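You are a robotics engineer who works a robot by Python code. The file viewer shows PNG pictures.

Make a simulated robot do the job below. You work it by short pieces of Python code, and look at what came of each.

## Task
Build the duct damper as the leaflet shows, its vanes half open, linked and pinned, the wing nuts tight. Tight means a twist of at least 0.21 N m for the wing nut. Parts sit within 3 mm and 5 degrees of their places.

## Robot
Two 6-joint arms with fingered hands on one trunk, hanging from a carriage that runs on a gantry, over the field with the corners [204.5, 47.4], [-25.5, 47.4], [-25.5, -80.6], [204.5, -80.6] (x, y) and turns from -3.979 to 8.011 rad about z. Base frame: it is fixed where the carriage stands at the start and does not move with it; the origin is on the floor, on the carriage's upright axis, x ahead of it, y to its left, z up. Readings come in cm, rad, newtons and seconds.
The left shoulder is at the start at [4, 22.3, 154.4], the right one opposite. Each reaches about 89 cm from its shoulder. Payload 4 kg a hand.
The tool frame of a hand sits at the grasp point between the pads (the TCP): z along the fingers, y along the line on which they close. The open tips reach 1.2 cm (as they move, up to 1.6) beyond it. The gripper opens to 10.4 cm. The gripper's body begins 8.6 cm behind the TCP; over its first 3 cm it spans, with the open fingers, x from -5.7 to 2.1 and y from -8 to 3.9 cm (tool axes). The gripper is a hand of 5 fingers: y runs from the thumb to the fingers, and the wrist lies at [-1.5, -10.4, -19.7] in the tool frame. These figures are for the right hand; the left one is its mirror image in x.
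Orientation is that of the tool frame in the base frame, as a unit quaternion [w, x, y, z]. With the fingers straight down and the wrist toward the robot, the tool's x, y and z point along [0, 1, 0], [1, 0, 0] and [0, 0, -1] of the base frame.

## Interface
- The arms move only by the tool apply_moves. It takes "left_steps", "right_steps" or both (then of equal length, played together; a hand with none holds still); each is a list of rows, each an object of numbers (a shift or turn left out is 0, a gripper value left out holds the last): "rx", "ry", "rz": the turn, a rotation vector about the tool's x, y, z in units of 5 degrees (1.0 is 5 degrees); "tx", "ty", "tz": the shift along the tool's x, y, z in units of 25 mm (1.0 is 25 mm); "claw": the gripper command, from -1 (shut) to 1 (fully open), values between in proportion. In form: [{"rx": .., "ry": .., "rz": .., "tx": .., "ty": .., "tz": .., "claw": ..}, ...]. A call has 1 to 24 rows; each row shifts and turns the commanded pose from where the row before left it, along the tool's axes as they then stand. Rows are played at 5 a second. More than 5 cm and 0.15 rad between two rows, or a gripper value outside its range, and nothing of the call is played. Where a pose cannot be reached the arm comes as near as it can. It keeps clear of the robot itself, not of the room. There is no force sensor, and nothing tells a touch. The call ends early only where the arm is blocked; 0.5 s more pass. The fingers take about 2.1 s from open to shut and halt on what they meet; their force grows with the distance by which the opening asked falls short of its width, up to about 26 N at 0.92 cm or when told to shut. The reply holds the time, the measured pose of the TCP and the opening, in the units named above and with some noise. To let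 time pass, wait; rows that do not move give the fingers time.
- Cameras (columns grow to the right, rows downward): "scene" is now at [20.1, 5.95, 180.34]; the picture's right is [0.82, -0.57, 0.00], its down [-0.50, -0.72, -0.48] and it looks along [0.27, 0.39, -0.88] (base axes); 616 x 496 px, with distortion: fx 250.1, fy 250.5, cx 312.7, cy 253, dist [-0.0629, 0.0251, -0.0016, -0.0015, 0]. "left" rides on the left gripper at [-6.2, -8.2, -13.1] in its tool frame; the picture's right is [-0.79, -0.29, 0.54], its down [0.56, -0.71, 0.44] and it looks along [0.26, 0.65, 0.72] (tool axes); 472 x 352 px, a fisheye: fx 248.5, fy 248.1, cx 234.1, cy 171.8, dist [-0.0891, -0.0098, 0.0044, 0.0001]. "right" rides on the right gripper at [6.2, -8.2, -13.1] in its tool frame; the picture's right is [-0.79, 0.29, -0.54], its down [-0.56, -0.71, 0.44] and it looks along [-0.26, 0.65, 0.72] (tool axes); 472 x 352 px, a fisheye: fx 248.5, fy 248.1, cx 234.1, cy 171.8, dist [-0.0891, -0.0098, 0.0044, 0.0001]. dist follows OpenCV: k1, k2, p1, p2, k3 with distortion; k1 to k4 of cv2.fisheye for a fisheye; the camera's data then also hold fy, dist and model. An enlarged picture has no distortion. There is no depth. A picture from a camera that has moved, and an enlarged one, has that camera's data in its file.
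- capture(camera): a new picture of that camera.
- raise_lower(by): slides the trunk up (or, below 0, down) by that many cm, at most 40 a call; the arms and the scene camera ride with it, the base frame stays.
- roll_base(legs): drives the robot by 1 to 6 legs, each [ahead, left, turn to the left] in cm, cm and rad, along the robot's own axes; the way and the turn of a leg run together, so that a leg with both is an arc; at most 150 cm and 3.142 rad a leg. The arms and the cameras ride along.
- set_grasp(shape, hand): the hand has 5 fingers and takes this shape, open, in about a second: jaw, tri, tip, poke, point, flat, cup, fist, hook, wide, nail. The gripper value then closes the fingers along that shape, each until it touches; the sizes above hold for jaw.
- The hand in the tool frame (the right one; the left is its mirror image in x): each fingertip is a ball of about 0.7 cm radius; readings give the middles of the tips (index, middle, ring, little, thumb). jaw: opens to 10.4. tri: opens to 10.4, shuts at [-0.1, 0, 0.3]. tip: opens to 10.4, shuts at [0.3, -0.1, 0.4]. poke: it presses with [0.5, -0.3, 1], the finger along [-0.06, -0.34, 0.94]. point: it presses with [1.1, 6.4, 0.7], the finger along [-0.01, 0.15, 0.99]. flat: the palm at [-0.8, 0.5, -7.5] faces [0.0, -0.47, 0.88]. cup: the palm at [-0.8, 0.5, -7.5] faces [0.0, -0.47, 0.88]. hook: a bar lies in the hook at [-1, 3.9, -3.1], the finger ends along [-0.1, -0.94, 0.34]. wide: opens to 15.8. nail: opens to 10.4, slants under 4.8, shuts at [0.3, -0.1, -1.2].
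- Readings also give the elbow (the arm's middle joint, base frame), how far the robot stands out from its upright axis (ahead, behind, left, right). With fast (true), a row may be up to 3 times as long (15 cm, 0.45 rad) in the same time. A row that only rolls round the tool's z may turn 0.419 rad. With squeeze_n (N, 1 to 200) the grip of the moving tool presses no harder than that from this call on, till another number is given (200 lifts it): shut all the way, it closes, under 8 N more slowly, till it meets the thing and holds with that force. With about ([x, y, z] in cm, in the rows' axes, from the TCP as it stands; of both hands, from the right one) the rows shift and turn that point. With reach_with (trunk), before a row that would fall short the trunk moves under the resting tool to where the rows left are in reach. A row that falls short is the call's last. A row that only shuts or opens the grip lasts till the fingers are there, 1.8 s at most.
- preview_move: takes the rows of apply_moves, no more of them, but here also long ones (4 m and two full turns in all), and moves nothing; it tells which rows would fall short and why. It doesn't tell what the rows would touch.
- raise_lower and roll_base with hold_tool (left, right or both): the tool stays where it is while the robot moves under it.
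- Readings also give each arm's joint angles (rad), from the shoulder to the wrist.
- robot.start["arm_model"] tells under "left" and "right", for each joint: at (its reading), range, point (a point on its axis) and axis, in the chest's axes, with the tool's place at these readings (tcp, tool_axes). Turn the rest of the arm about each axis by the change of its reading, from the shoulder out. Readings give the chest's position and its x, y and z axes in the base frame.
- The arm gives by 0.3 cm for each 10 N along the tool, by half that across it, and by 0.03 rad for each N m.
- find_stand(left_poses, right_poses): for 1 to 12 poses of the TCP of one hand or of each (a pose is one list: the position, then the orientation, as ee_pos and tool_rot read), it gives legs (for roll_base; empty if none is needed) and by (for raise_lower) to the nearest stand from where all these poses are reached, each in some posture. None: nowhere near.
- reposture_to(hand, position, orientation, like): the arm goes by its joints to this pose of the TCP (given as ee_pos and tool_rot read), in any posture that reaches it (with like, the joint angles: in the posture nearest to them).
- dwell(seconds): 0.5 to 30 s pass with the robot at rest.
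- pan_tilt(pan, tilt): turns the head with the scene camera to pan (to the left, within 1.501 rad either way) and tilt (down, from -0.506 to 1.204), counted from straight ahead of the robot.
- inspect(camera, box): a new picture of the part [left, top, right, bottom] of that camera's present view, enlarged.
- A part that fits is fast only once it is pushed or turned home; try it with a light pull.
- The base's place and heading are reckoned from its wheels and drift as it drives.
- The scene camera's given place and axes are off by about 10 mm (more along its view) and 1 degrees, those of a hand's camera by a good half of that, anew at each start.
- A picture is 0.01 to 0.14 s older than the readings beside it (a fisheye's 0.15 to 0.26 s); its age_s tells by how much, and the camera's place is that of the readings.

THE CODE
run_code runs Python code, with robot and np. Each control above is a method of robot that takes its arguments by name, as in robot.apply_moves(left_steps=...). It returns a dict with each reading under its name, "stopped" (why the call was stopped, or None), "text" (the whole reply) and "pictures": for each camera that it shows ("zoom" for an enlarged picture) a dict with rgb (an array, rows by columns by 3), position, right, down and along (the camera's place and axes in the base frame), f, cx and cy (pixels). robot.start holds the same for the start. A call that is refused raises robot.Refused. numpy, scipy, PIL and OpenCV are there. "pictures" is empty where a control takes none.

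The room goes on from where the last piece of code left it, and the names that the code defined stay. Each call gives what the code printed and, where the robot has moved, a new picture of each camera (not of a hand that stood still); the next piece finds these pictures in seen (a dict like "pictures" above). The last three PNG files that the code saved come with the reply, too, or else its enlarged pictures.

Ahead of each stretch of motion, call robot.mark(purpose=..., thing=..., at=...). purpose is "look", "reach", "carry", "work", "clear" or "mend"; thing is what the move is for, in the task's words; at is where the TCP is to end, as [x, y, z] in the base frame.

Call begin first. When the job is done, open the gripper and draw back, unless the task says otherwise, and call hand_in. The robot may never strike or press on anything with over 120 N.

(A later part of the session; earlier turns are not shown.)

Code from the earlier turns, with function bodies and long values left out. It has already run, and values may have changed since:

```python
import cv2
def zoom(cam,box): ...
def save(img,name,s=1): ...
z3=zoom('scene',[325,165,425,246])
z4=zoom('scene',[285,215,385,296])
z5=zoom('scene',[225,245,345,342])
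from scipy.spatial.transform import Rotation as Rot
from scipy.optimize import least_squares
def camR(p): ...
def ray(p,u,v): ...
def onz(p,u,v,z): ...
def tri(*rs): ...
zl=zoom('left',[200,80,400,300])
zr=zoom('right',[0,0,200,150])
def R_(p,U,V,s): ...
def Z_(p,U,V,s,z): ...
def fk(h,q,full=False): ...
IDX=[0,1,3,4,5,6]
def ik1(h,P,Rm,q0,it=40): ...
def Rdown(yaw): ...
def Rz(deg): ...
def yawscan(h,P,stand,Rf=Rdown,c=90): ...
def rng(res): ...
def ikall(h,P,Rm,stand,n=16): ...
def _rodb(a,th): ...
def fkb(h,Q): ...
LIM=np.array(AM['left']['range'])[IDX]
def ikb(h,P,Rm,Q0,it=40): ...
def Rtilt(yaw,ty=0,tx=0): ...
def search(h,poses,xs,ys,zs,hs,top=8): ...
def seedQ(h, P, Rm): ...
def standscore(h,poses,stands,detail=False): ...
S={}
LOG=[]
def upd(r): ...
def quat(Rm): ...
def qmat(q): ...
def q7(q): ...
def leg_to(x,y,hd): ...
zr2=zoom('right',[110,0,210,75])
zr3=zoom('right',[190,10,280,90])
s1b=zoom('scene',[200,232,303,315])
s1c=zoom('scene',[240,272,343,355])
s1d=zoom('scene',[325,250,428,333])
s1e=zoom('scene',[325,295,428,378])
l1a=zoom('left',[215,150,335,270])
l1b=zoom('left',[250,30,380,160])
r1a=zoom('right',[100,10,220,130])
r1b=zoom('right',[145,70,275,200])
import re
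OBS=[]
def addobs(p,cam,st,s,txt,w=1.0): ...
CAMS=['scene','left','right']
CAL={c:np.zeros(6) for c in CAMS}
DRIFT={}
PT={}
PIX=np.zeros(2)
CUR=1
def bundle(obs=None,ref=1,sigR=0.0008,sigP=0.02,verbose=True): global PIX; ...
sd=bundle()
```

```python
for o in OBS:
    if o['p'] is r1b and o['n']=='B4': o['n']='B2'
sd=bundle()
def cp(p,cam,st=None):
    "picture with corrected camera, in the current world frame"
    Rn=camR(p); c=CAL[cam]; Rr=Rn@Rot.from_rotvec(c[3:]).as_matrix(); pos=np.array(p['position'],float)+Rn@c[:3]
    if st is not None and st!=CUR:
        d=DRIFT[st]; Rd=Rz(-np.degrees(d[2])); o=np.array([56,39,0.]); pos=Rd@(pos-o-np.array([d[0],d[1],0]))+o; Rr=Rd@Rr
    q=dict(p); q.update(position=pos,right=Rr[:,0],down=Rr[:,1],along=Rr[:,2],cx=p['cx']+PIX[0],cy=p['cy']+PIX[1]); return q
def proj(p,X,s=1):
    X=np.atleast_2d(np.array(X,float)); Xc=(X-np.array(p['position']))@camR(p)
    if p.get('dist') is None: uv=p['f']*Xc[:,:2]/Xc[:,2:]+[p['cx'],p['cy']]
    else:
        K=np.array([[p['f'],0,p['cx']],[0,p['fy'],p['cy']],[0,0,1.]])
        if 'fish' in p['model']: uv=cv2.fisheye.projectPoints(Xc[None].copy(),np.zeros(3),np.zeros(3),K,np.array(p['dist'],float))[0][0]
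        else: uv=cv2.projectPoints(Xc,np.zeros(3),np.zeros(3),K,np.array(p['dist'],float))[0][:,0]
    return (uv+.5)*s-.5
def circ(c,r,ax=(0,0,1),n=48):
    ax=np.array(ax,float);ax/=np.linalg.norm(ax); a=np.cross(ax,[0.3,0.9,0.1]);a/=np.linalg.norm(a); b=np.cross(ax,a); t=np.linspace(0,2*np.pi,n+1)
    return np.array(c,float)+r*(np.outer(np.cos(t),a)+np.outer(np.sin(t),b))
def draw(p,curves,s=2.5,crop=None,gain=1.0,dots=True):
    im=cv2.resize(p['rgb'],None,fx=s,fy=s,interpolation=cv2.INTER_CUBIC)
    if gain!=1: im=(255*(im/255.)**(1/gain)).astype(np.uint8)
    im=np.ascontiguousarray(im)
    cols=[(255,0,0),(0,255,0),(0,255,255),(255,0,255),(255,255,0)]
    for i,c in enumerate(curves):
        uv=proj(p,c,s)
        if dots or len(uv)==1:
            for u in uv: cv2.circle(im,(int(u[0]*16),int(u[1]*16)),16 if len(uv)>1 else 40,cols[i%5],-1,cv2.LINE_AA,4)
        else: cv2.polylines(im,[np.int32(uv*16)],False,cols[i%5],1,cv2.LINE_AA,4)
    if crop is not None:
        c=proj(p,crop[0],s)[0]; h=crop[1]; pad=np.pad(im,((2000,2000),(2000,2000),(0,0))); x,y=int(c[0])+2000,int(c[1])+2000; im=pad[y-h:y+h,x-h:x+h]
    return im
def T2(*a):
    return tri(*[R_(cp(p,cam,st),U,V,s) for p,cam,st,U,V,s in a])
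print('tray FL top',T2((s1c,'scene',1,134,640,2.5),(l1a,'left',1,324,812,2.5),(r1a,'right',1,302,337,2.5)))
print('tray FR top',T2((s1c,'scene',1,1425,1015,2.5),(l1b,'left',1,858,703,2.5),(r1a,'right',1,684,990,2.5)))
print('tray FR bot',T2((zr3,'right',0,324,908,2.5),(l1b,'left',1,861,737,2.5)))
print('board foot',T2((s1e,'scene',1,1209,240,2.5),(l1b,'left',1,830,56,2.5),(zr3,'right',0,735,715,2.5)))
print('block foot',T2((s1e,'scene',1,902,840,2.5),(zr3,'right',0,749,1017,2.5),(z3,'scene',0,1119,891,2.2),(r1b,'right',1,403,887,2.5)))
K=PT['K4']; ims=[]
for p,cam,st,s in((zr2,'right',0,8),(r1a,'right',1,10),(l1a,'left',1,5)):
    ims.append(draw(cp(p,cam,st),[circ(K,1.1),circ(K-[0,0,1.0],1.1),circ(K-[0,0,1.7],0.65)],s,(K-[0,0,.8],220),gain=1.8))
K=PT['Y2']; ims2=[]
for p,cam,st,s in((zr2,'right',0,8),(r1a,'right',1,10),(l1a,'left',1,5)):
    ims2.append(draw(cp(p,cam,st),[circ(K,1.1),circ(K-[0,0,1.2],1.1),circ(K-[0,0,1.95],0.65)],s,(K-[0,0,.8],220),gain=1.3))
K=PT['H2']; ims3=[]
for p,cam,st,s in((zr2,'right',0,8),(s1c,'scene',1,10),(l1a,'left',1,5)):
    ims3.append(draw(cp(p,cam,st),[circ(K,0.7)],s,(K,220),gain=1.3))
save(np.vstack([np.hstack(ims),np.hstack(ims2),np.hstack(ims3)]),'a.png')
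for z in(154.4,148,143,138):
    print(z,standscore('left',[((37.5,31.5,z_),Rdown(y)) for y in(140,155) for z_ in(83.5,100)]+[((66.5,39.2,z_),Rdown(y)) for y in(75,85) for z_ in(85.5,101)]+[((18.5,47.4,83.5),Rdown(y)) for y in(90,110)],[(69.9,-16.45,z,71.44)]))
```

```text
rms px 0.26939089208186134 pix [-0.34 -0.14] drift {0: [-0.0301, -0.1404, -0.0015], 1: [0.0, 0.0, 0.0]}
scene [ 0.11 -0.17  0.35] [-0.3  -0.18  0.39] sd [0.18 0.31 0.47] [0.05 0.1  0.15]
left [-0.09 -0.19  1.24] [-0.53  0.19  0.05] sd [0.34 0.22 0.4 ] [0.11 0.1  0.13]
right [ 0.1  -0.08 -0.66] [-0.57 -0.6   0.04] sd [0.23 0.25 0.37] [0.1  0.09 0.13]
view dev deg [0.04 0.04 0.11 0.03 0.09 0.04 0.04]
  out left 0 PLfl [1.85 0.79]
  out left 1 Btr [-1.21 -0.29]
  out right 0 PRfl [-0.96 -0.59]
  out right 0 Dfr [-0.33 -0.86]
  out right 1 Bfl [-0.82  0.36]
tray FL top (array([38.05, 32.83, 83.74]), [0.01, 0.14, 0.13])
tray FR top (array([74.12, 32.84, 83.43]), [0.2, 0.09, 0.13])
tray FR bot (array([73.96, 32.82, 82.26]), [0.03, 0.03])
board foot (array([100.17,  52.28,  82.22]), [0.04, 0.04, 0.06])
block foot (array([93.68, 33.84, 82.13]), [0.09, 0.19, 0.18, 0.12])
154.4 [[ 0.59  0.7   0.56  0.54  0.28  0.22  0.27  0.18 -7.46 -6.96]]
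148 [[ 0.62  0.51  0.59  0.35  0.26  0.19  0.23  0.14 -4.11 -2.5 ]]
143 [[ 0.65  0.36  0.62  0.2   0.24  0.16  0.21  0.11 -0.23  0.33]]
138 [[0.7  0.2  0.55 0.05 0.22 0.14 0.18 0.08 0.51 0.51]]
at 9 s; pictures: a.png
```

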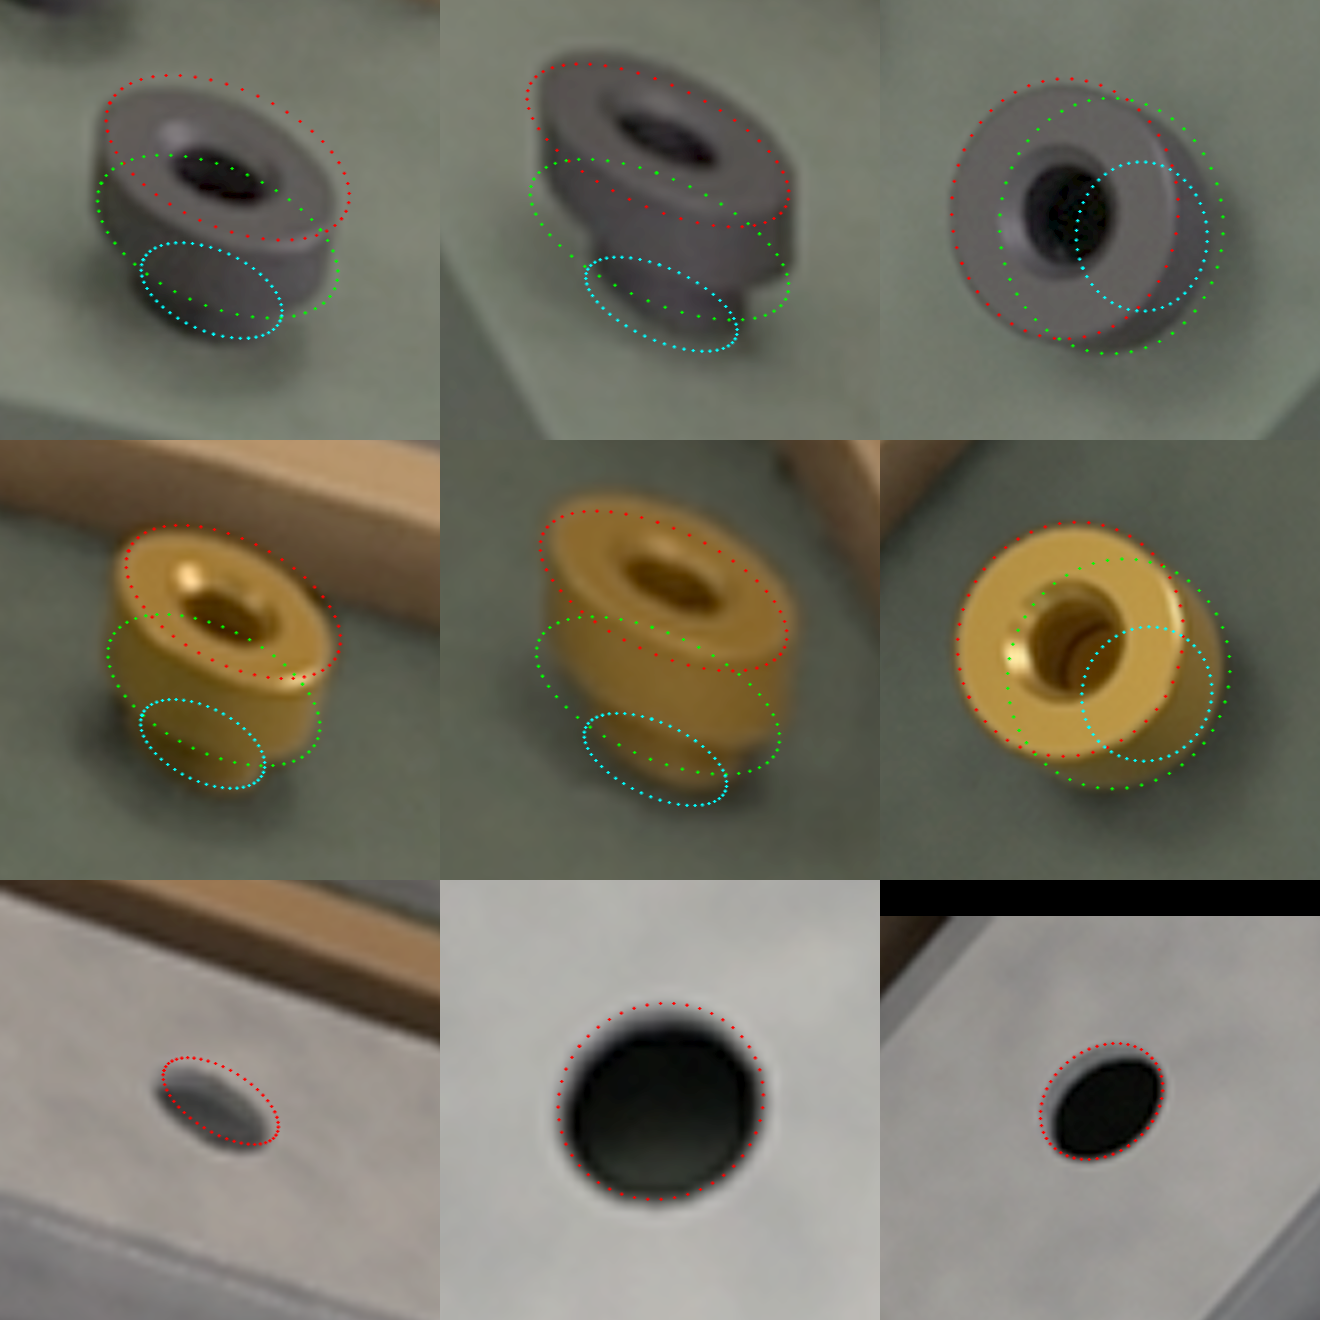

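```python
from scipy.spatial.transform import Slerp
from scipy.ndimage import gaussian_filter1d
CMD={}; GAP={'left':10.4,'right':10.4}; GMAX={'left':10.4,'right':10.4}
def meas(h): return np.array(S[h+'_ee_pos'],float),qmat(S[h+'_tool_rot'])
def sync(h=None):
    for k in([h] if h else['left','right']): CMD[k]=meas(k)
def tips(h,base=True):
    P,Rm=meas(h); t=np.array(S[h+'_fingertips']); return P+t@Rm.T if base else t
def plan(h,keys,v=4.0,w=0.12,vend=None,blend=1.5,start=None):
    "keys: (P,R,gap or None[,v]); gives a list of (P,R,gap), one a row"
    P0,R0=start or CMD[h]; g0=GAP[h]; Ps=[P0];Rs=[R0];Gs=[g0];V=[]
    for k in keys:
        Ps.append(Ps[-1] if k[0] is None else np.array(k[0],float)); Rs.append(Rs[-1] if k[1] is None else np.array(k[1])); Gs.append(Gs[-1] if len(k)<3 or k[2] is None else k[2]); V.append(k[3] if len(k)>3 else v)
    T=[0]
    for i in range(len(keys)):
        d=np.linalg.norm(Ps[i+1]-Ps[i]); a=np.linalg.norm(Rot.from_matrix(Rs[i].T@Rs[i+1]).as_rotvec())
        T.append(T[-1]+max(d/V[i],a/w,abs(Gs[i+1]-Gs[i])/1.2,0.3))
    T=np.array(T); m=20; n=int(np.ceil(T[-1]-1e-6)); T=T*n/T[-1]
    pad=int(np.ceil(blend*0.5)) if n>2 else 0
    t=np.clip(np.arange(-pad*m//2,n*m+pad*m//2+1)/m,0,n); 
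    Pd=np.stack([np.interp(t,T,np.array(Ps)[:,j]) for j in range(3)],1); Qd=Slerp(T,Rot.from_matrix(np.array(Rs)))(np.clip(t,T[0],T[-1])).as_quat(); Gd=np.interp(t,T,Gs)
    for i in range(1,len(Qd)):
        if Qd[i]@Qd[i-1]<0: Qd[i]*=-1
    if pad:
        Pd=gaussian_filter1d(Pd,blend*m/4,axis=0,mode='nearest'); Qd=gaussian_filter1d(Qd,blend*m/4,axis=0,mode='nearest')
    out=[(Pd[i],Rot.from_quat(Qd[i]).as_matrix(),Gd[i]) for i in range(m,len(t),m)]
    out[-1]=(Ps[-1],Rs[-1],Gs[-1]); return out
def rows_of(h,path,start=None):
    P,Rm=start or CMD[h]; rows=[]; g0=GAP[h]
    for p,r,g in path:
        t=Rm.T@(p-P)/2.5; a=np.degrees(Rot.from_matrix(Rm.T@r).as_rotvec())/5
        d=dict(tx=float(t[0]),ty=float(t[1]),tz=float(t[2]),rx=float(a[0]),ry=float(a[1]),rz=float(a[2]))
        if g is not None and abs(g-g0)>1e-6: d['claw']=float(np.clip(2*g/GMAX[h]-1,-1,1)); g0=g
        rows.append(d); P,Rm=p,r
    return rows
def chest(): return np.array(S['chest position'],float),np.array(S['chest axes'],float).T
def pathq(h,path):
    C,Hc=chest(); q=np.array(S[h+'_joint angles'],float); out=[]
    for p,r,g in path:
        q,e=ik1(h,Hc.T@(p-C),Hc.T@r,q,40); out.append(np.r_[q[IDX],e])
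    return np.array(out)
def check(h,path,verbose=True):
    Q=pathq(h,path); mg=np.minimum(Q[:,:6]-LIM[:,0],LIM[:,1]-Q[:,:6]).min(0); dq=np.abs(np.diff(np.vstack([np.array(S[h+'_joint angles'])[IDX],Q[:,:6]]),axis=0)).max(0)
    if verbose: print('rows',len(path),'err',Q[:,6].max().round(2),'margins',mg,'min|q6|',np.abs(Q[:,4]).min().round(2),'max dq',dq,'end q',Q[-1,:6])
    return Q[:,6].max()<0.15
def play(h,path,force=False,quiet=False,**kw):
    if not force and not check(h,path,False): check(h,path); raise RuntimeError('path not reachable')
    for i in range(0,len(path),24):
        ch=path[i:i+24]; r=upd(robot.apply_moves(**{h+'_steps':rows_of(h,ch)},**kw))
        CMD[h]=(ch[-1][0].copy(),ch[-1][1].copy())
        if ch[-1][2] is not None: GAP[h]=ch[-1][2]
        extra=[l for l in r['text'].split('\n') if l.split(':')[0] not in robot.start and l.strip()]
        if extra: print('NOTE',extra)
        if r.get('stopped'): break
    if not quiet: report(h)
    return r
def report(h):
    P,Rm=meas(h); print(h,'t',S['clock'],'P',P,'dP',P-CMD[h][0],'dR',np.degrees(Rot.from_matrix(Rm@CMD[h][1].T).as_rotvec()),'gap',S[h+'_finger_gap'],'chest z',S['chest position'][2])
def go(h,keys,v=4.0,w=0.12,blend=1.5,**kw): return play(h,plan(h,keys,v,w,blend=blend),**kw)
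K=PT['K3']
robot.mark(purpose='reach',thing='black bush 1',at=[float(K[0]),float(K[1]),84.3])
r=upd(robot.raise_lower(by=-12)); r=upd(robot.set_grasp(shape='tri',hand='left')); sync()
print(S['chest position'],S['left_ee_pos'],S['left_fingertips'])
path=plan('left',[((39,26,96),Rdown(125),5),(K+[0,0,5.5],Rdown(150),3.8,2.5)])
check('left',path); print(robot.preview_move(left_steps=rows_of('left',path))['text'])
```

```text
[70.02, -16.48, 142.44] [43.73, 20.2, 96.5] [[-1.09, 5.81, 0.34], [1.03, 5.9, 0.42], [2.59, -0.67, -5.2], [4.23, -1.01, -5.65], [0.03, -5.86, 0.17]]
rows 13 err 0.02 margins [0.27 0.68 0.21 2.49 0.56 1.53] min|q6| 0.79 max dq [0.08 0.06 0.12 0.04 0.08 0.08] end q [-0.2   0.28  1.74 -0.37 -1.45  1.47]
every row is in reach
left fingertips at the last pose, as now bent (base frame): [[33.1, 35.4, 89.1], [31.9, 33.6, 89.0], [36.8, 28.9, 94.6], [36.3, 27.4, 95.1], [42.6, 28.5, 89.2]]
at 12 s; pictures: scene, right, left
```

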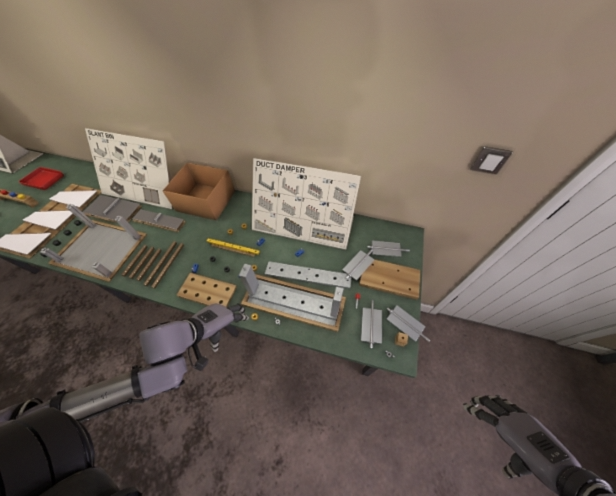

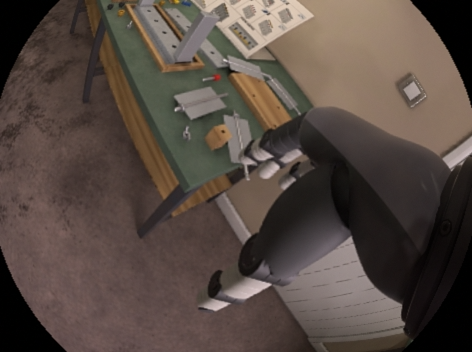

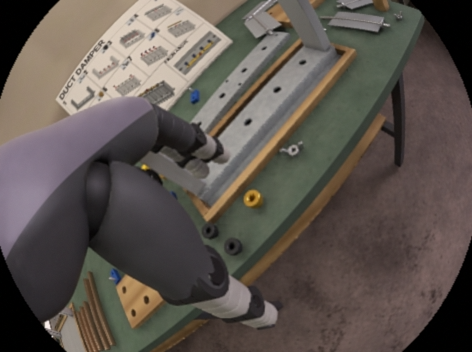

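```python
SIZE={'scene':(616,496),'left':(472,352),'right':(472,352)}
def look(cam,X,half=40):
    "enlarged picture round the world point X; gives the raw picture"
    p=robot.capture(camera=cam)['pictures'][cam]; u,v=proj(cp(p,cam),X)[0]; W,H=SIZE[cam]
    hx=half*(1.24 if cam=='scene' else 1); u=np.clip(u,hx,W-hx); v=np.clip(v,half,H-half)
    z=zoom(cam,[u-hx,v-half,u+hx,v+half]); z['cam']=cam; z['st']=CUR
    if cam!='scene': z['tcp']=meas(cam)
    return z
def C_(z): return cp(z,z['cam'],z['st'])
l2a=look('left',(41,31,84),60); l2b=look('left',(57,39,84),70); r2a=look('right',(52,37,84),55)
robot.mark(purpose='reach',thing='black bush 1',at=[float(K[0]),float(K[1]),84.3])
play('left',path); print(S['left_fingertips'])
l3a=look('left',K,50); l3b=look('left',(42,31,84),110)
save(np.hstack([draw(C_(l2a),[circ(PT['K3'],1.1),circ(PT['K4'],1.1),circ(PT['Y2'],1.1)],2,gain=1.5),draw(C_(l2b),[circ(PT['H%d'%i],.72) for i in(1,2,3,4)],2)]),'a.png')
save(np.hstack([draw(C_(l3a),[circ(PT['K3'],1.1)],2,gain=1.5),draw(C_(l3b),[circ(PT['K3'],1.1),circ(PT['K4'],1.1),circ(PT['Y2'],1.1)],2,gain=1.5)]),'b.png')
```

```text
NOTE ["left joints allow a turn about the tool's z of: [3.491, -1.047]"]
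left t 15.4 P [37.69 31.56 89.52] dP [0.22 0.04 0.05] dR [-0.16  0.04 -0.1 ] gap 5.58 chest z 142.44
[[-1.06, 5.45, 0.37], [0.99, 2.51, 0.39], [2.58, -0.67, -5.59], [4.22, -1.02, -6.23], [0.02, -2.75, 0.33]]
at 16 s; pictures: scene, left, a.png, b.png
```

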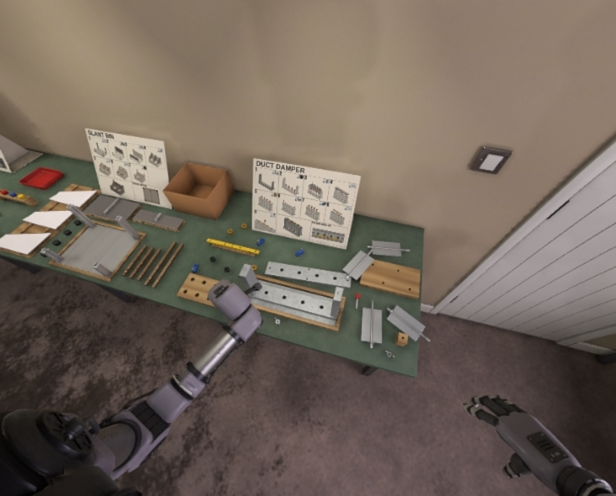

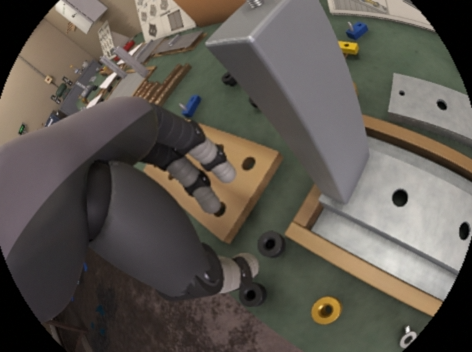

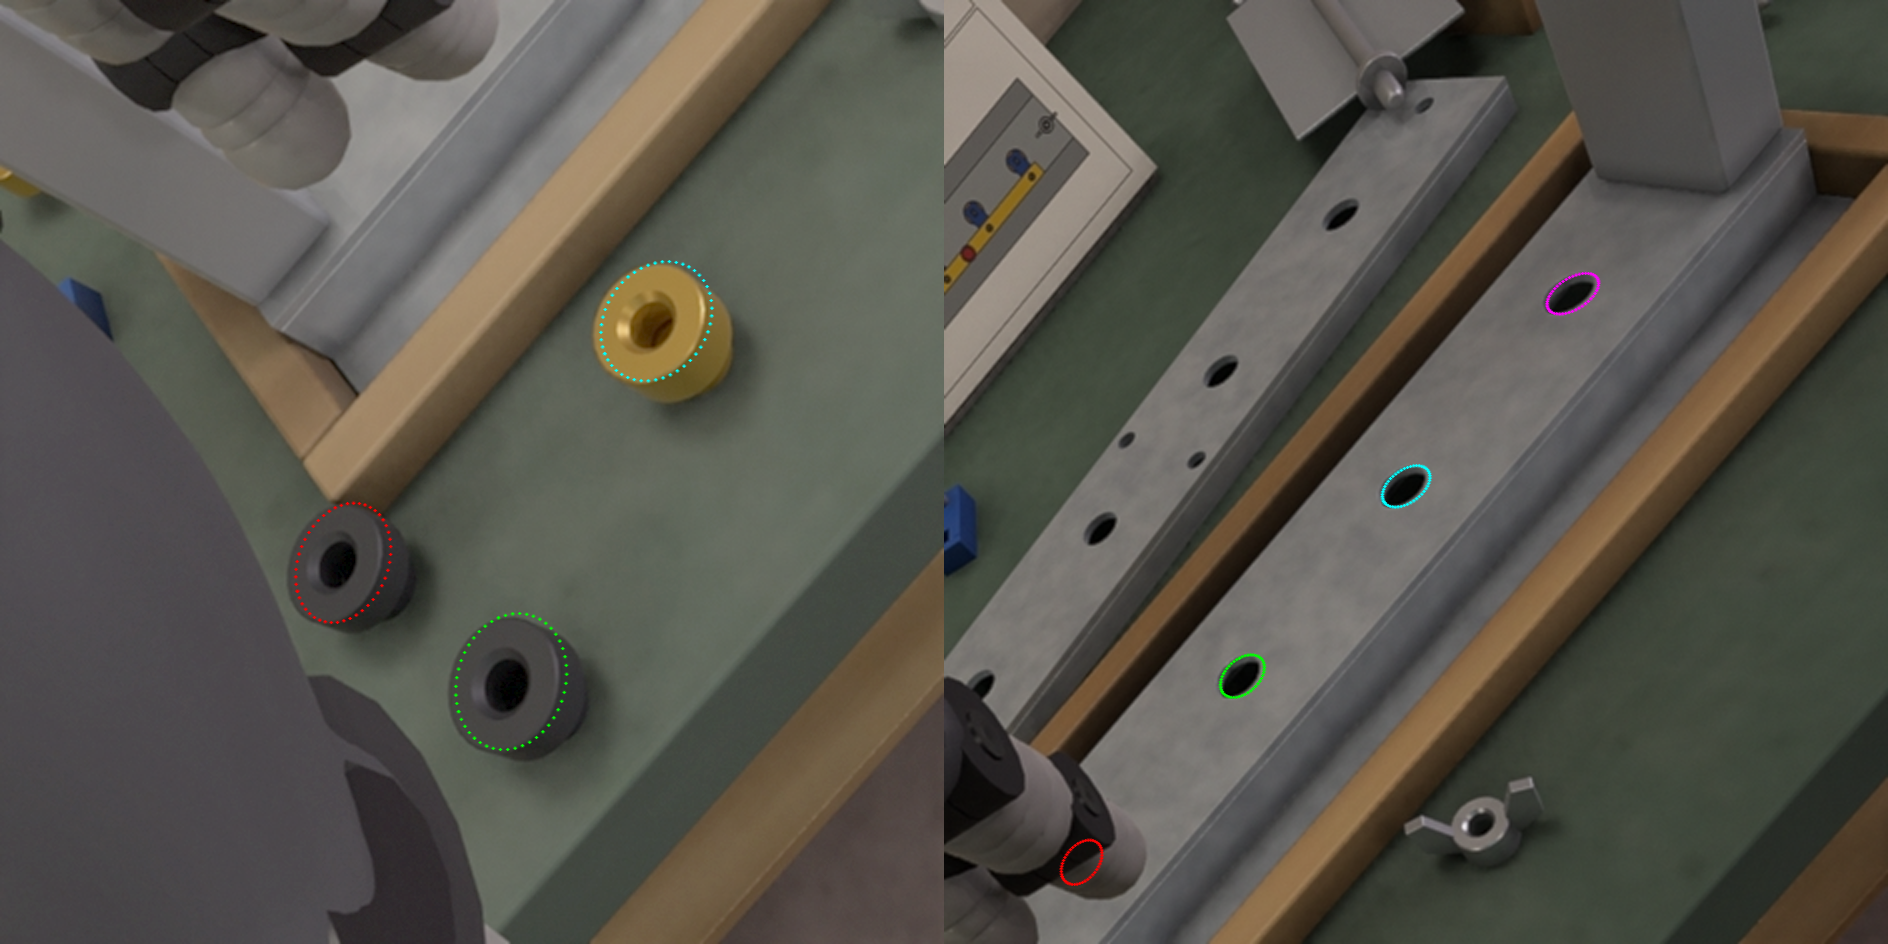

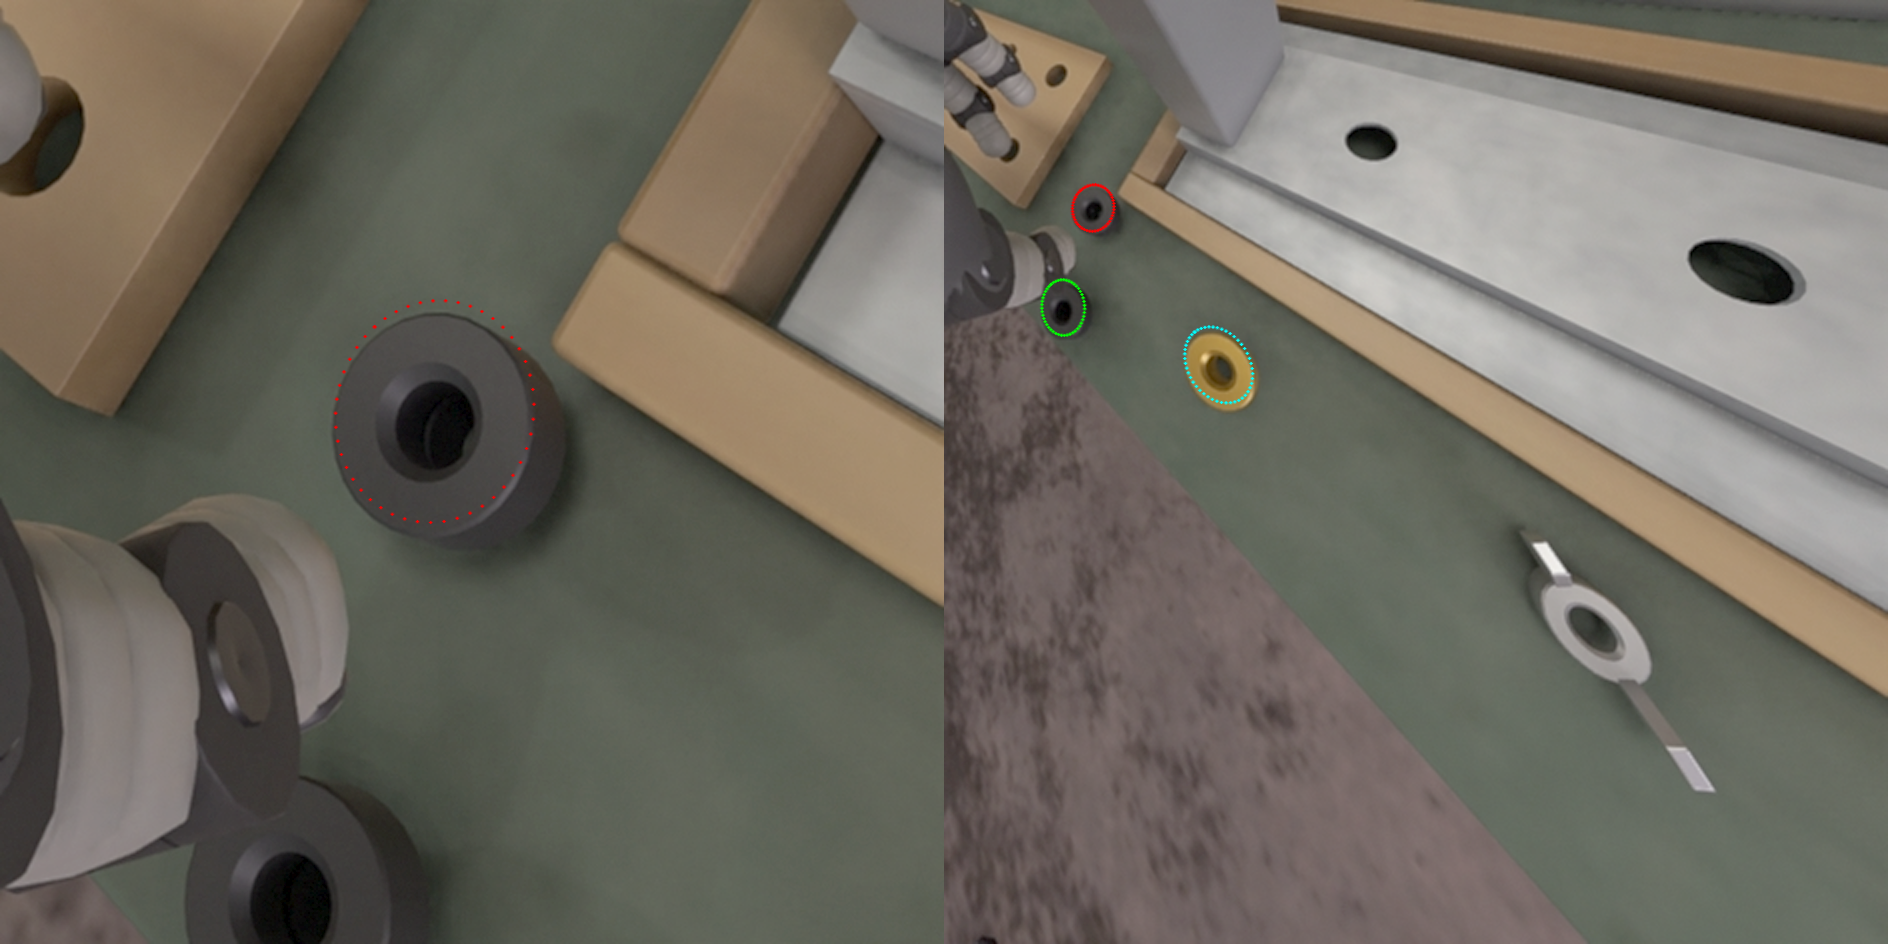

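```python
from scipy.ndimage import map_coordinates
def sample(p,X,sig=0.7):
    key='_f%.1f'%sig
    img=cv2.GaussianBlur(np.sqrt(p['rgb'].astype(np.float32)/255)*255,(0,0),sig)
    sh=X.shape[:-1]; uv=proj(p,X.reshape(-1,3))
    return np.stack([map_coordinates(img[:,:,k],[uv[:,1],uv[:,0]],order=1,mode='nearest') for k in range(3)],-1).reshape(*sh,3)
def fitc(p,c,r,arc=(0,180),pol=0,search=0.3,fitr=False,win=0.06,ax=None):
    "circle of radius r near c (normal z); arc=(centre,half) in deg, 0 = side toward the camera; pol +1: brighter outside"
    c=np.array(c,float); n=np.array([0,0,1.]) if ax is None else np.array(ax,float)/np.linalg.norm(ax)
    e1=np.array(p['position'])-c; e1-=n*(e1@n); e1/=np.linalg.norm(e1); e2=np.cross(n,e1)
    th=np.radians(arc[0]+np.linspace(-arc[1],arc[1],60)); D=np.outer(np.cos(th),e1)+np.outer(np.sin(th),e2)
    dl=max(0.025,1.0*np.linalg.norm(np.array(p['position'])-c)/p['f'])
    def grad(X): 
        g=sample(p,X+dl*D)-sample(p,X-dl*D)
        return np.linalg.norm(g,axis=-1) if pol==0 else np.maximum(pol*g.mean(-1),0)
    o=np.arange(-search,search+1e-6,0.02); O=(o[:,None,None]*e1+o[None,:,None]*e2).reshape(-1,3)
    sc=np.sqrt(grad(c+O[:,None]+r*D[None])).mean(1); c=c+O[sc.argmax()]
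    for it in range(2):
        rr=np.linspace(-win,win,25); G=grad(c+(r+rr)[:,None,None]*D[None]); k=G.argmax(0); ok=(k>0)&(k<24); kk=np.clip(k,1,23); j=np.arange(len(th))
        a,b,cc=G[kk-1,j],G[kk,j],G[kk+1,j]; off=rr[kk]+(rr[1]-rr[0])*np.clip(0.5*(a-cc)/(a-2*b+cc-1e-9),-1,1); w=ok*np.sqrt(b/b.max())
        A=np.stack([np.cos(th),np.sin(th)]+([np.ones_like(th)] if fitr else []),1); ww=w.copy()
        for _ in range(5):
            x=np.linalg.lstsq(A*ww[:,None],off*ww,rcond=None)[0]; rs_=off-A@x; ww=w/np.sqrt(1+(rs_/0.012)**2)
        c=c+x[0]*e1+x[1]*e2
        if fitr: r+=x[2]
    return c,r,float(np.median(np.abs(rs_))),float(ok.mean())
def obsc(z,name,c,w=1.0):
    u,v=proj(C_(z),c)[0]; OBS.append(dict(p=z,cam=z['cam'],st=z['st'],n=name,u=u,v=v,w=w))
def sheet(items,cols=4,h=160,gain=1.4):
    "items: (corrected picture, curves, centre, radius in cm)"
    ims=[]
    for p,cv,c,rad in items:
        s=h/(rad*p['f']/((np.array(c)-p['position'])@p['along'])); s=min(s,12)
        ims.append(draw(p,cv,s,(c,h),gain))
    while len(ims)%cols and len(ims)>cols: ims.append(0*ims[0])
    return np.vstack([np.hstack(ims[i:i+cols]) for i in range(0,len(ims),cols)])
items=[];new=[]
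for z,names in((l2a,'K3 K4 Y2'),(l2b,'H2 H3 H4 RH2 RH3 RH4'),(l3a,'K3'),(l3b,'Y2 H1 H2 K3'),(r2a,'H1 H2 H3 K4 Y2 RH1')):
    for n in names.split():
        p=C_(z)
        if 'H' in n: c,r,e,ok=fitc(p,PT[n],0.72,(0,110),1)
        else: c,r,e,ok=fitc(p,PT[n],1.1,(180,90),0)
        print(z['cam'],n,c-PT[n],round(e,3),round(ok,2)); items.append((p,[circ(c,r,n=24)],c,r*1.6)); new.append((z,n,c))
save(sheet(items,5),'a.png')
print(fitc(C_(l3b),PT['H1'],0.72,(0,130),1,fitr=True),fitc(C_(l3b),PT['Y2'],1.1,(0,180),0,fitr=True))
```

```text
left K3 [-0.16  0.14  0.  ] 0.004 0.98
left K4 [-0.15  0.07  0.  ] 0.004 1.0
left Y2 [-0.12  0.1   0.  ] 0.006 1.0
left H2 [-0.07  0.19  0.  ] 0.011 0.77
left H3 [-0.02  0.18  0.  ] 0.016 0.73
left H4 [0.   0.18 0.  ] 0.015 0.85
left RH2 [-0.09  0.26  0.  ] 0.029 0.72
left RH3 [-0.05  0.28  0.  ] 0.021 0.72
left RH4 [-0.01  0.29  0.  ] 0.028 0.83
left K3 [ 0.04 -0.12  0.  ] 0.006 1.0
left Y2 [ 0.13 -0.16  0.  ] 0.005 1.0
left H1 [ 0.12 -0.03  0.  ] 0.013 0.87
left H2 [ 0.21 -0.05  0.  ] 0.019 0.9
left K3 [ 0.04 -0.1   0.  ] 0.013 1.0
right H1 [0.13 0.06 0.  ] 0.041 0.57
right H2 [0.15 0.11 0.  ] 0.041 0.52
right H3 [0.13 0.08 0.  ] 0.04 0.57
right K4 [ 0.23 -0.    0.  ] 0.023 0.97
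right Y2 [0.13 0.07 0.  ] 0.021 0.93
right RH1 [0.08 0.11 0.  ] 0.05 0.42
(array([45.61, 39.1 , 84.46]), np.float64(0.6725180221548777), 0.007182967243764993, 0.9833333333333333) (array([44.85, 29.48, 84.2 ]), np.float64(1.0982135012696328), 0.007465151356796061, 0.9666666666666667)
at 16 s; pictures: a.png
```

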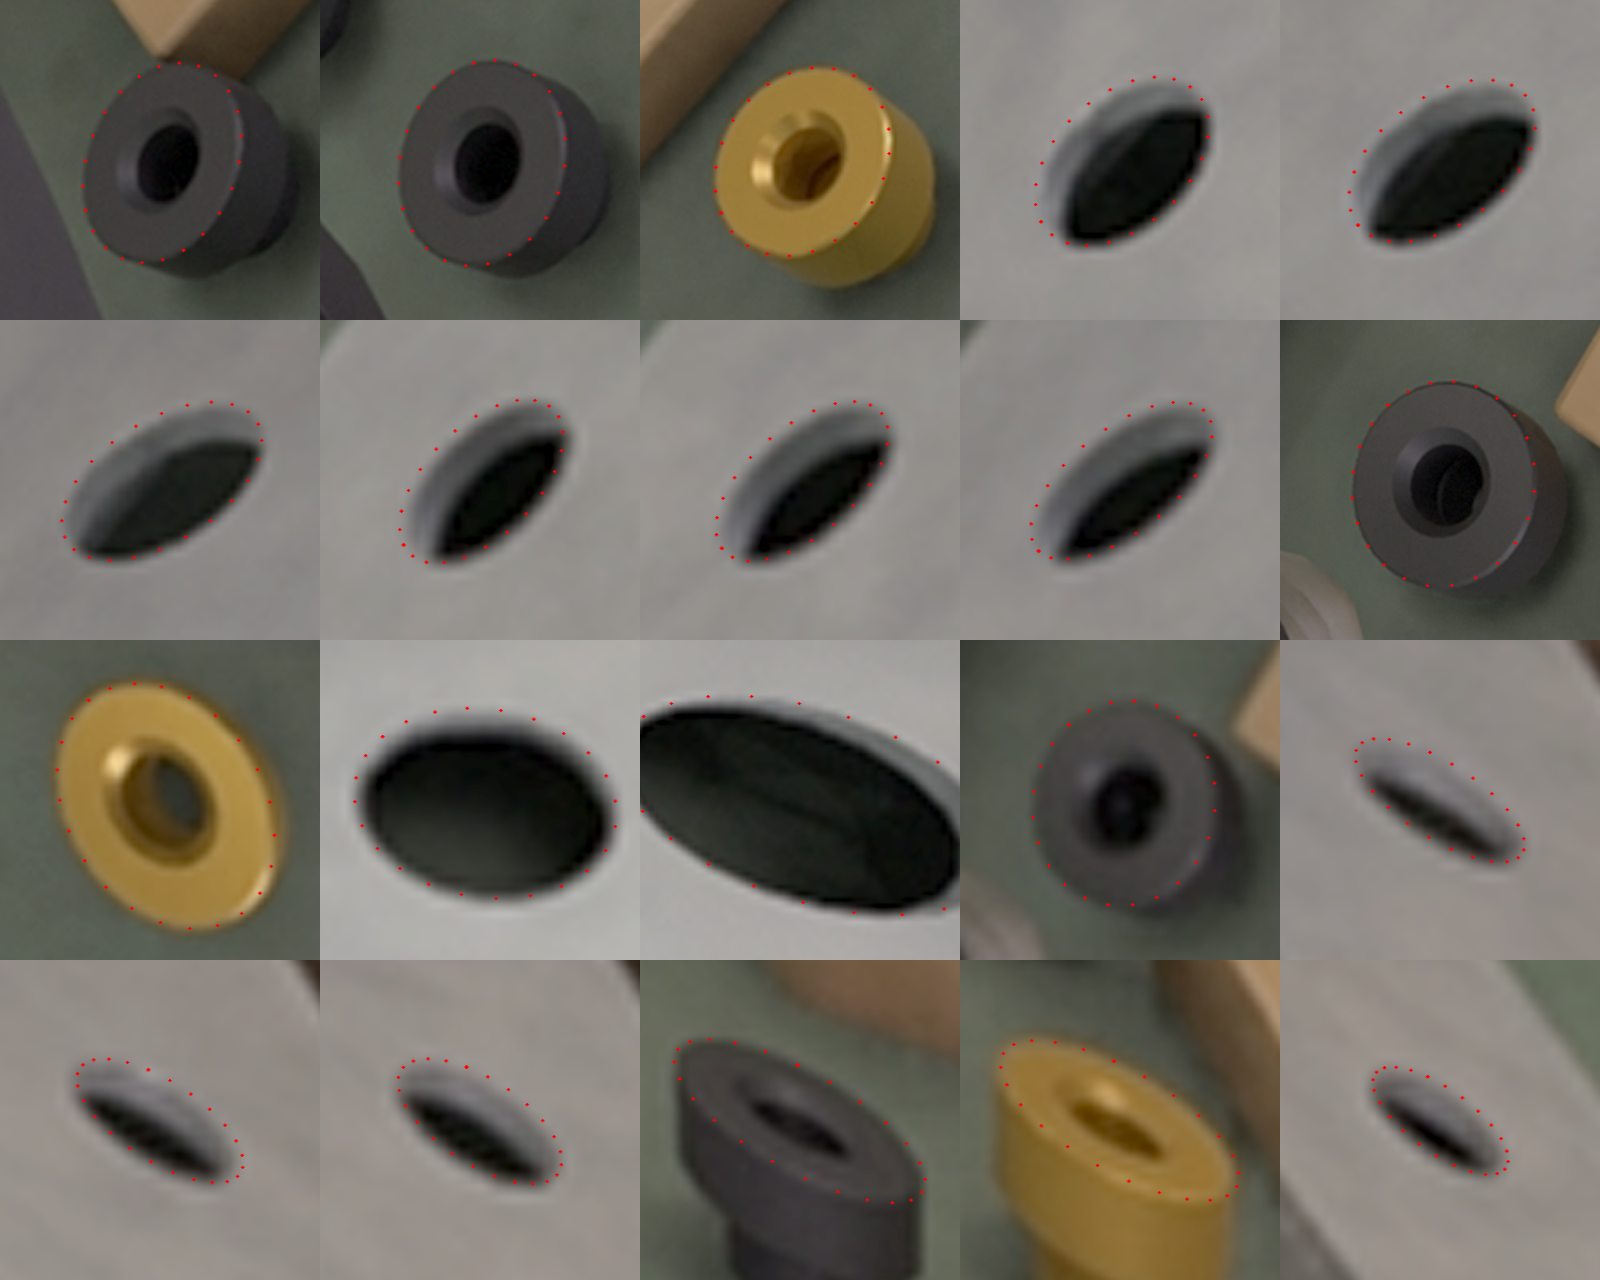

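```python
def sample(p,X,sig=0.6):
    img=cv2.GaussianBlur(p['rgb'].astype(np.float32),(0,0),sig)
    sh=X.shape[:-1]; uv=proj(p,X.reshape(-1,3))
    return np.stack([map_coordinates(img[:,:,k],[uv[:,1],uv[:,0]],order=1,mode='nearest') for k in range(3)],-1).reshape(*sh,3)
print(fitc(C_(l3b),PT['H1'],0.70,(0,130),1,fitr=True),fitc(C_(l3b),PT['H2'],0.70,(0,180),1,fitr=True),fitc(cp(s1c,'scene'),PT['H2'],0.70,(0,120),1,fitr=True))
RH_=0.70
def autoobs(z,names,w=1.0,search=0.3):
    items=[]
    for n in names.split():
        p=C_(z)
        if 'H' in n: c,r,e,ok=fitc(p,PT[n],RH_,(0,110),1,search)
        else: c,r,e,ok=fitc(p,PT[n],1.1,(180,90),0,search)
        print(z['cam'],n,c-PT[n],round(e,3),round(ok,2)); items.append((p,[circ(c,r,n=24)],c,r*1.6))
        if ok>0.6: obsc(z,n,c,w)
    return items
for z,names in((l2a,'K3 K4 Y2'),(l2b,'H2 H3 H4 RH2 RH3 RH4'),(l3a,'K3'),(l3b,'Y2 H1 H2 K3'),(r2a,'H1 H2 H3 K4 Y2 RH1')): autoobs(z,names)
sd=bundle(sigP=0.05)
for n in 'H1 H2 H3 H4 K1 K2 K3 K4 Y2'.split(): print(n,PT[n],sd[n])
for l in LOG: print(l['clock'],l['left_ee_pos'],l['chest position'],l['right_ee_pos'],l['left_tool_rot'])
```

```text
(array([45.61, 39.11, 84.46]), np.float64(0.6885835870359471), 0.006412911299010851, 1.0) (array([52.66, 39.09, 84.45]), np.float64(0.6819249819013105), 0.008529473864676259, 1.0) (array([52.5 , 39.14, 84.45]), np.float64(0.6851821816782798), 0.010641815818446592, 1.0)
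left K3 [-0.16  0.14  0.  ] 0.005 0.98
left K4 [-0.15  0.07  0.  ] 0.004 1.0
left Y2 [-0.12  0.09  0.  ] 0.008 1.0
left H2 [-0.08  0.14  0.  ] 0.008 0.87
left H3 [-0.05  0.13  0.  ] 0.01 0.88
left H4 [-0.02  0.15  0.  ] 0.01 0.97
left RH2 [-0.08  0.19  0.  ] 0.011 0.92
left RH3 [-0.07  0.21  0.  ] 0.013 0.93
left RH4 [-0.04  0.23  0.  ] 0.021 0.9
left K3 [ 0.04 -0.12  0.  ] 0.006 1.0
left Y2 [ 0.13 -0.15  0.  ] 0.007 1.0
left H1 [ 0.14 -0.06  0.  ] 0.005 1.0
left H2 [ 0.21 -0.08  0.  ] 0.009 0.98
left K3 [ 0.04 -0.1   0.  ] 0.012 1.0
right H1 [0.18 0.04 0.  ] 0.031 0.77
right H2 [0.19 0.08 0.  ] 0.027 0.77
right H3 [0.17 0.03 0.  ] 0.025 0.85
right K4 [ 0.23 -0.    0.  ] 0.022 0.92
right Y2 [0.14 0.04 0.  ] 0.016 0.97
right RH1 [0.14 0.08 0.  ] 0.035 0.67
rms px 0.2595261573384445 pix [-0.25 -0.2 ] drift {0: [-0.1211, -0.2642, -0.0007], 1: [0.0, 0.0, 0.0]}
scene [ 0.25 -0.1   0.48] [-0.28 -0.2   0.39] sd [0.09 0.25 0.4 ] [0.05 0.05 0.06]
left [ 0.05 -0.28  1.33] [-0.51  0.16  0.08] sd [0.25 0.2  0.33] [0.06 0.06 0.06]
right [ 0.14 -0.06 -0.58] [-0.54 -0.63  0.05] sd [0.25 0.21 0.33] [0.05 0.04 0.06]
view dev deg [0.04 0.04 0.04 0.01 0.02 0.07 0.03 0.06 0.03 0.03 0.03]
  out left 0 PLfl [1.5  0.61]
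  out left 1 Btr [-1.21 -0.29]
  out right 0 PRfl [-0.93 -0.65]
  out right 1 Bfl [-0.85  0.38]
  out right 0 Dfr [-0.29 -0.85]
H1 [45.59 39.22 84.49] [0.05 0.05 0.46]
H2 [52.59 39.22 84.48] [0.04 0.05 0.46]
H3 [59.59 39.22 84.47] [0.05 0.05 0.46]
H4 [66.59 39.23 84.46] [0.05 0.05 0.46]
K1 [26.59 44.57 84.08] [0.06 0.06 0.47]
K2 [18.72 47.43 84.04] [0.07 0.07 0.48]
K3 [37.6  31.58 84.02] [0.04 0.05 0.46]
K4 [38.87 27.18 84.05] [0.04 0.05 0.46]
Y2 [44.84 29.69 84.23] [0.04 0.05 0.46]
0.0 [26.38, 36.47, 108.41] [-0.02, 0.03, 154.52] [61.95, 7.5, 98.09] [-0.001, 0.706, 0.708, 0.0]
3.9 [26.37, 36.47, 108.4] [-0.02, 0.03, 154.57] [39.95, -27.96, 117.02] [-0.001, 0.706, 0.708, 0.0]
8.2 [43.8, 20.08, 108.43] [69.9, -16.45, 154.36] [109.15, 12.51, 117.04] [-0.001, 0.16, 0.987, 0.0]
9.4 [43.84, 20.1, 108.44] [69.95, -16.44, 154.36] [109.19, 12.54, 117.06] [-0.001, 0.16, 0.987, 0.0]
11.4 [43.75, 20.19, 96.52] [70.03, -16.48, 142.44] [109.33, 12.61, 105.18] [-0.001, 0.16, 0.987, 0.0]
12.3 [43.73, 20.2, 96.5] [70.02, -16.48, 142.44] [109.32, 12.61, 105.14] [-0.001, 0.16, 0.987, 0.0]
15.4 [37.69, 31.56, 89.52] [70.03, -16.48, 142.44] [109.32, 12.61, 105.13] [-0.001, -0.499, 0.866, -0.001]
at 16 s; pictures: none, as the robot has not moved
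```

```python
tp=tips('left')
za=look('left',tp[1],42); zb=look('left',tp[4],42); 
def balls(p,tp,r=0.7): return [circ(t,r,t-p['position'],24) for t in tp]
zc=zoom('left',[150,130,310,290]); zc.update(cam='left',st=1)
save(draw(C_(zc),balls(C_(zc),tp[[0,1,4]]),3),'a.png')
for l in (robot.preview_move(left_steps=[{'tz':0}])['text'],): print(l); print(tp)
```

```text
every row is in reach
left fingertips at the last pose, as now bent (base frame): [[35.1, 34.0, 89.0], [34.8, 31.9, 89.0], [36.8, 28.9, 94.9], [36.3, 27.4, 95.6], [39.9, 30.1, 89.1]]
[[33.51 35.21 89.14]
 [35.02 31.96 89.13]
 [36.98 29.01 95.12]
 [36.46 27.41 95.76]
 [40.06 30.16 89.19]]
at 16 s; pictures: scene, a.png
```

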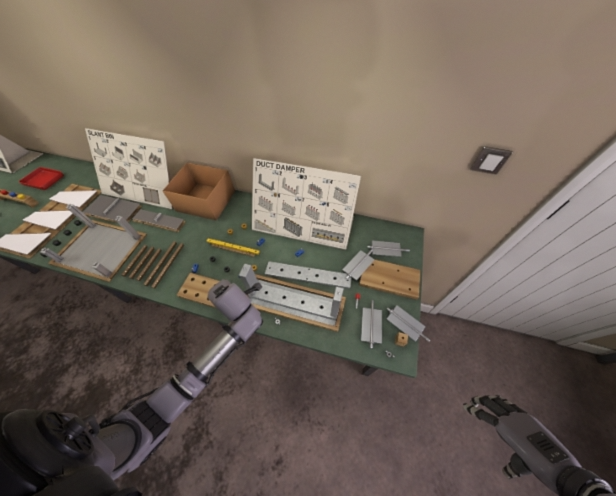

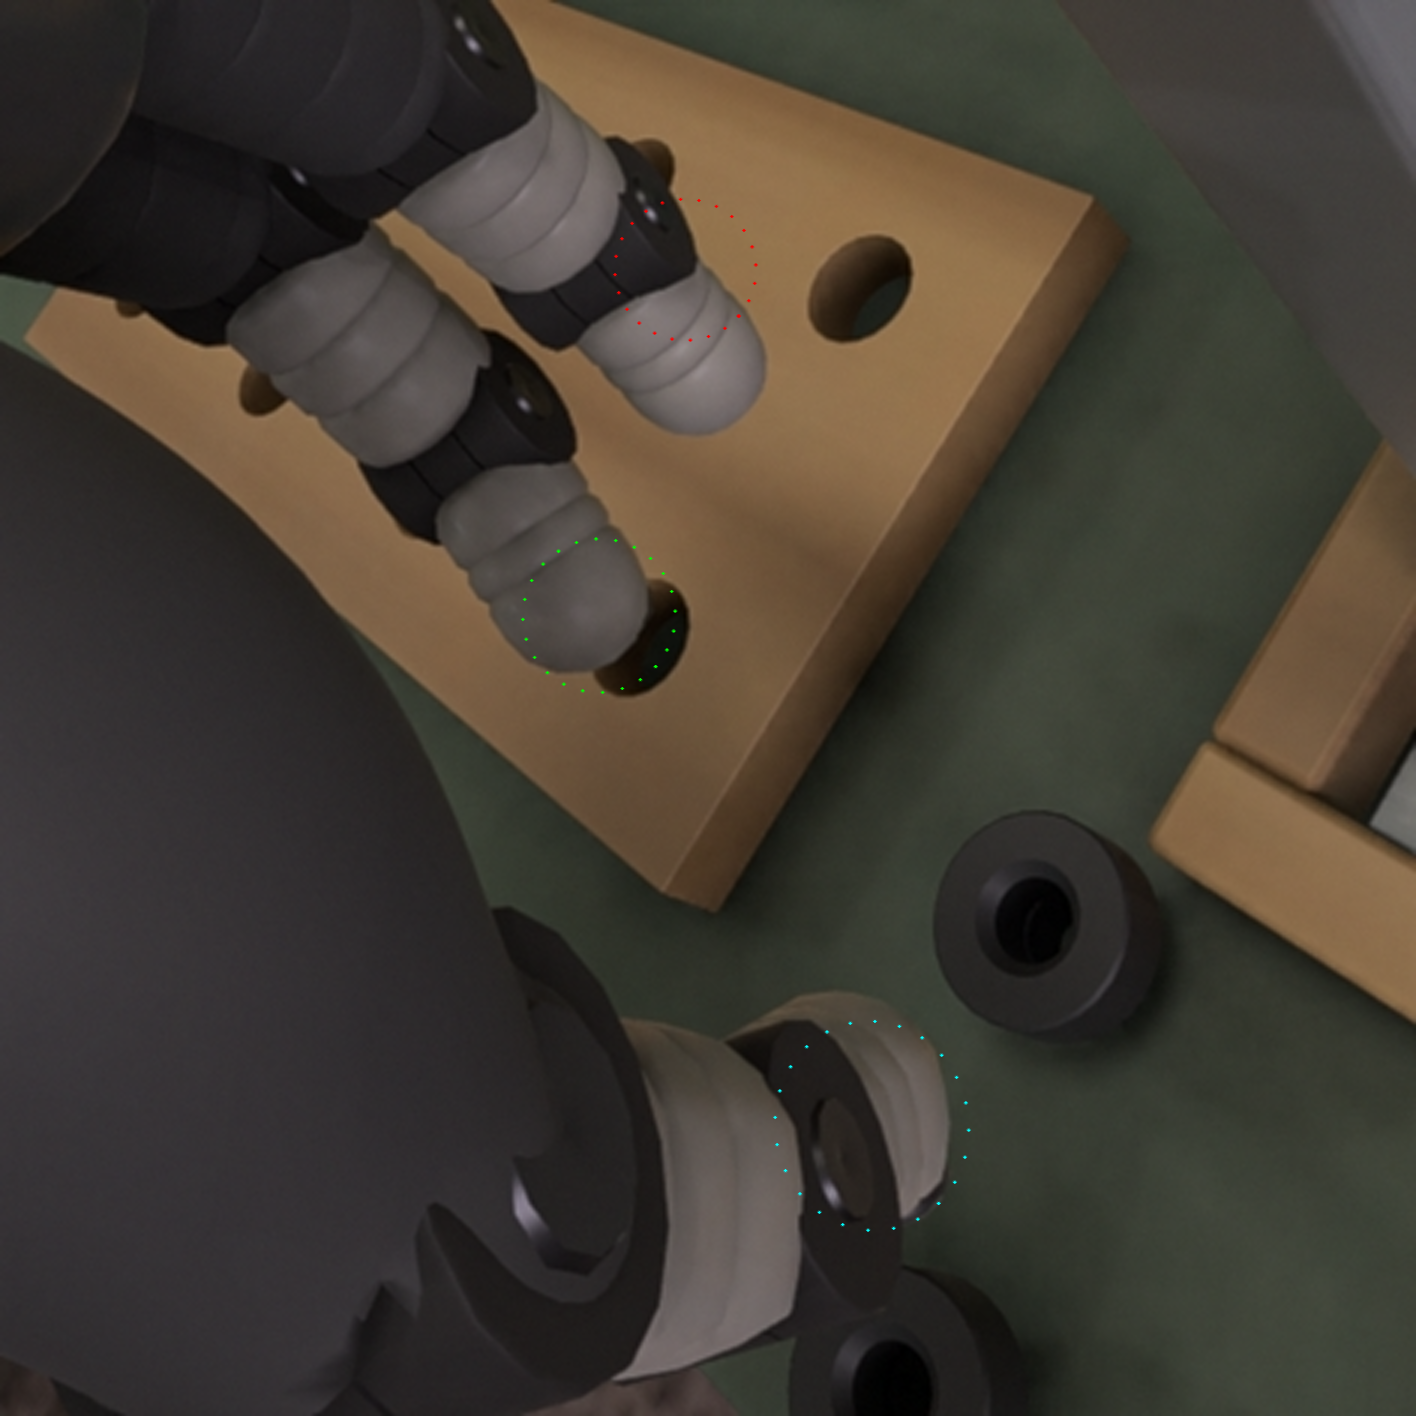

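```python
tr=tips('right')
zd=zoom('right',[215,115,315,215]); zd.update(cam='right',st=1)
ze=zoom('right',[175,250,255,330]); ze.update(cam='right',st=1)
zf=look('scene',tr[[0,4]].mean(0),50)
save(np.hstack([draw(C_(zd),balls(C_(zd),tr[:4]),2,gain=1.3),draw(C_(ze),balls(C_(ze),tr[[4]]),2,gain=1.3)]),'a.png')
save(draw(C_(zf),balls(C_(zf),tr),2,gain=1.3),'b.png')
```

```text
at 16 s; pictures: a.png, b.png
```

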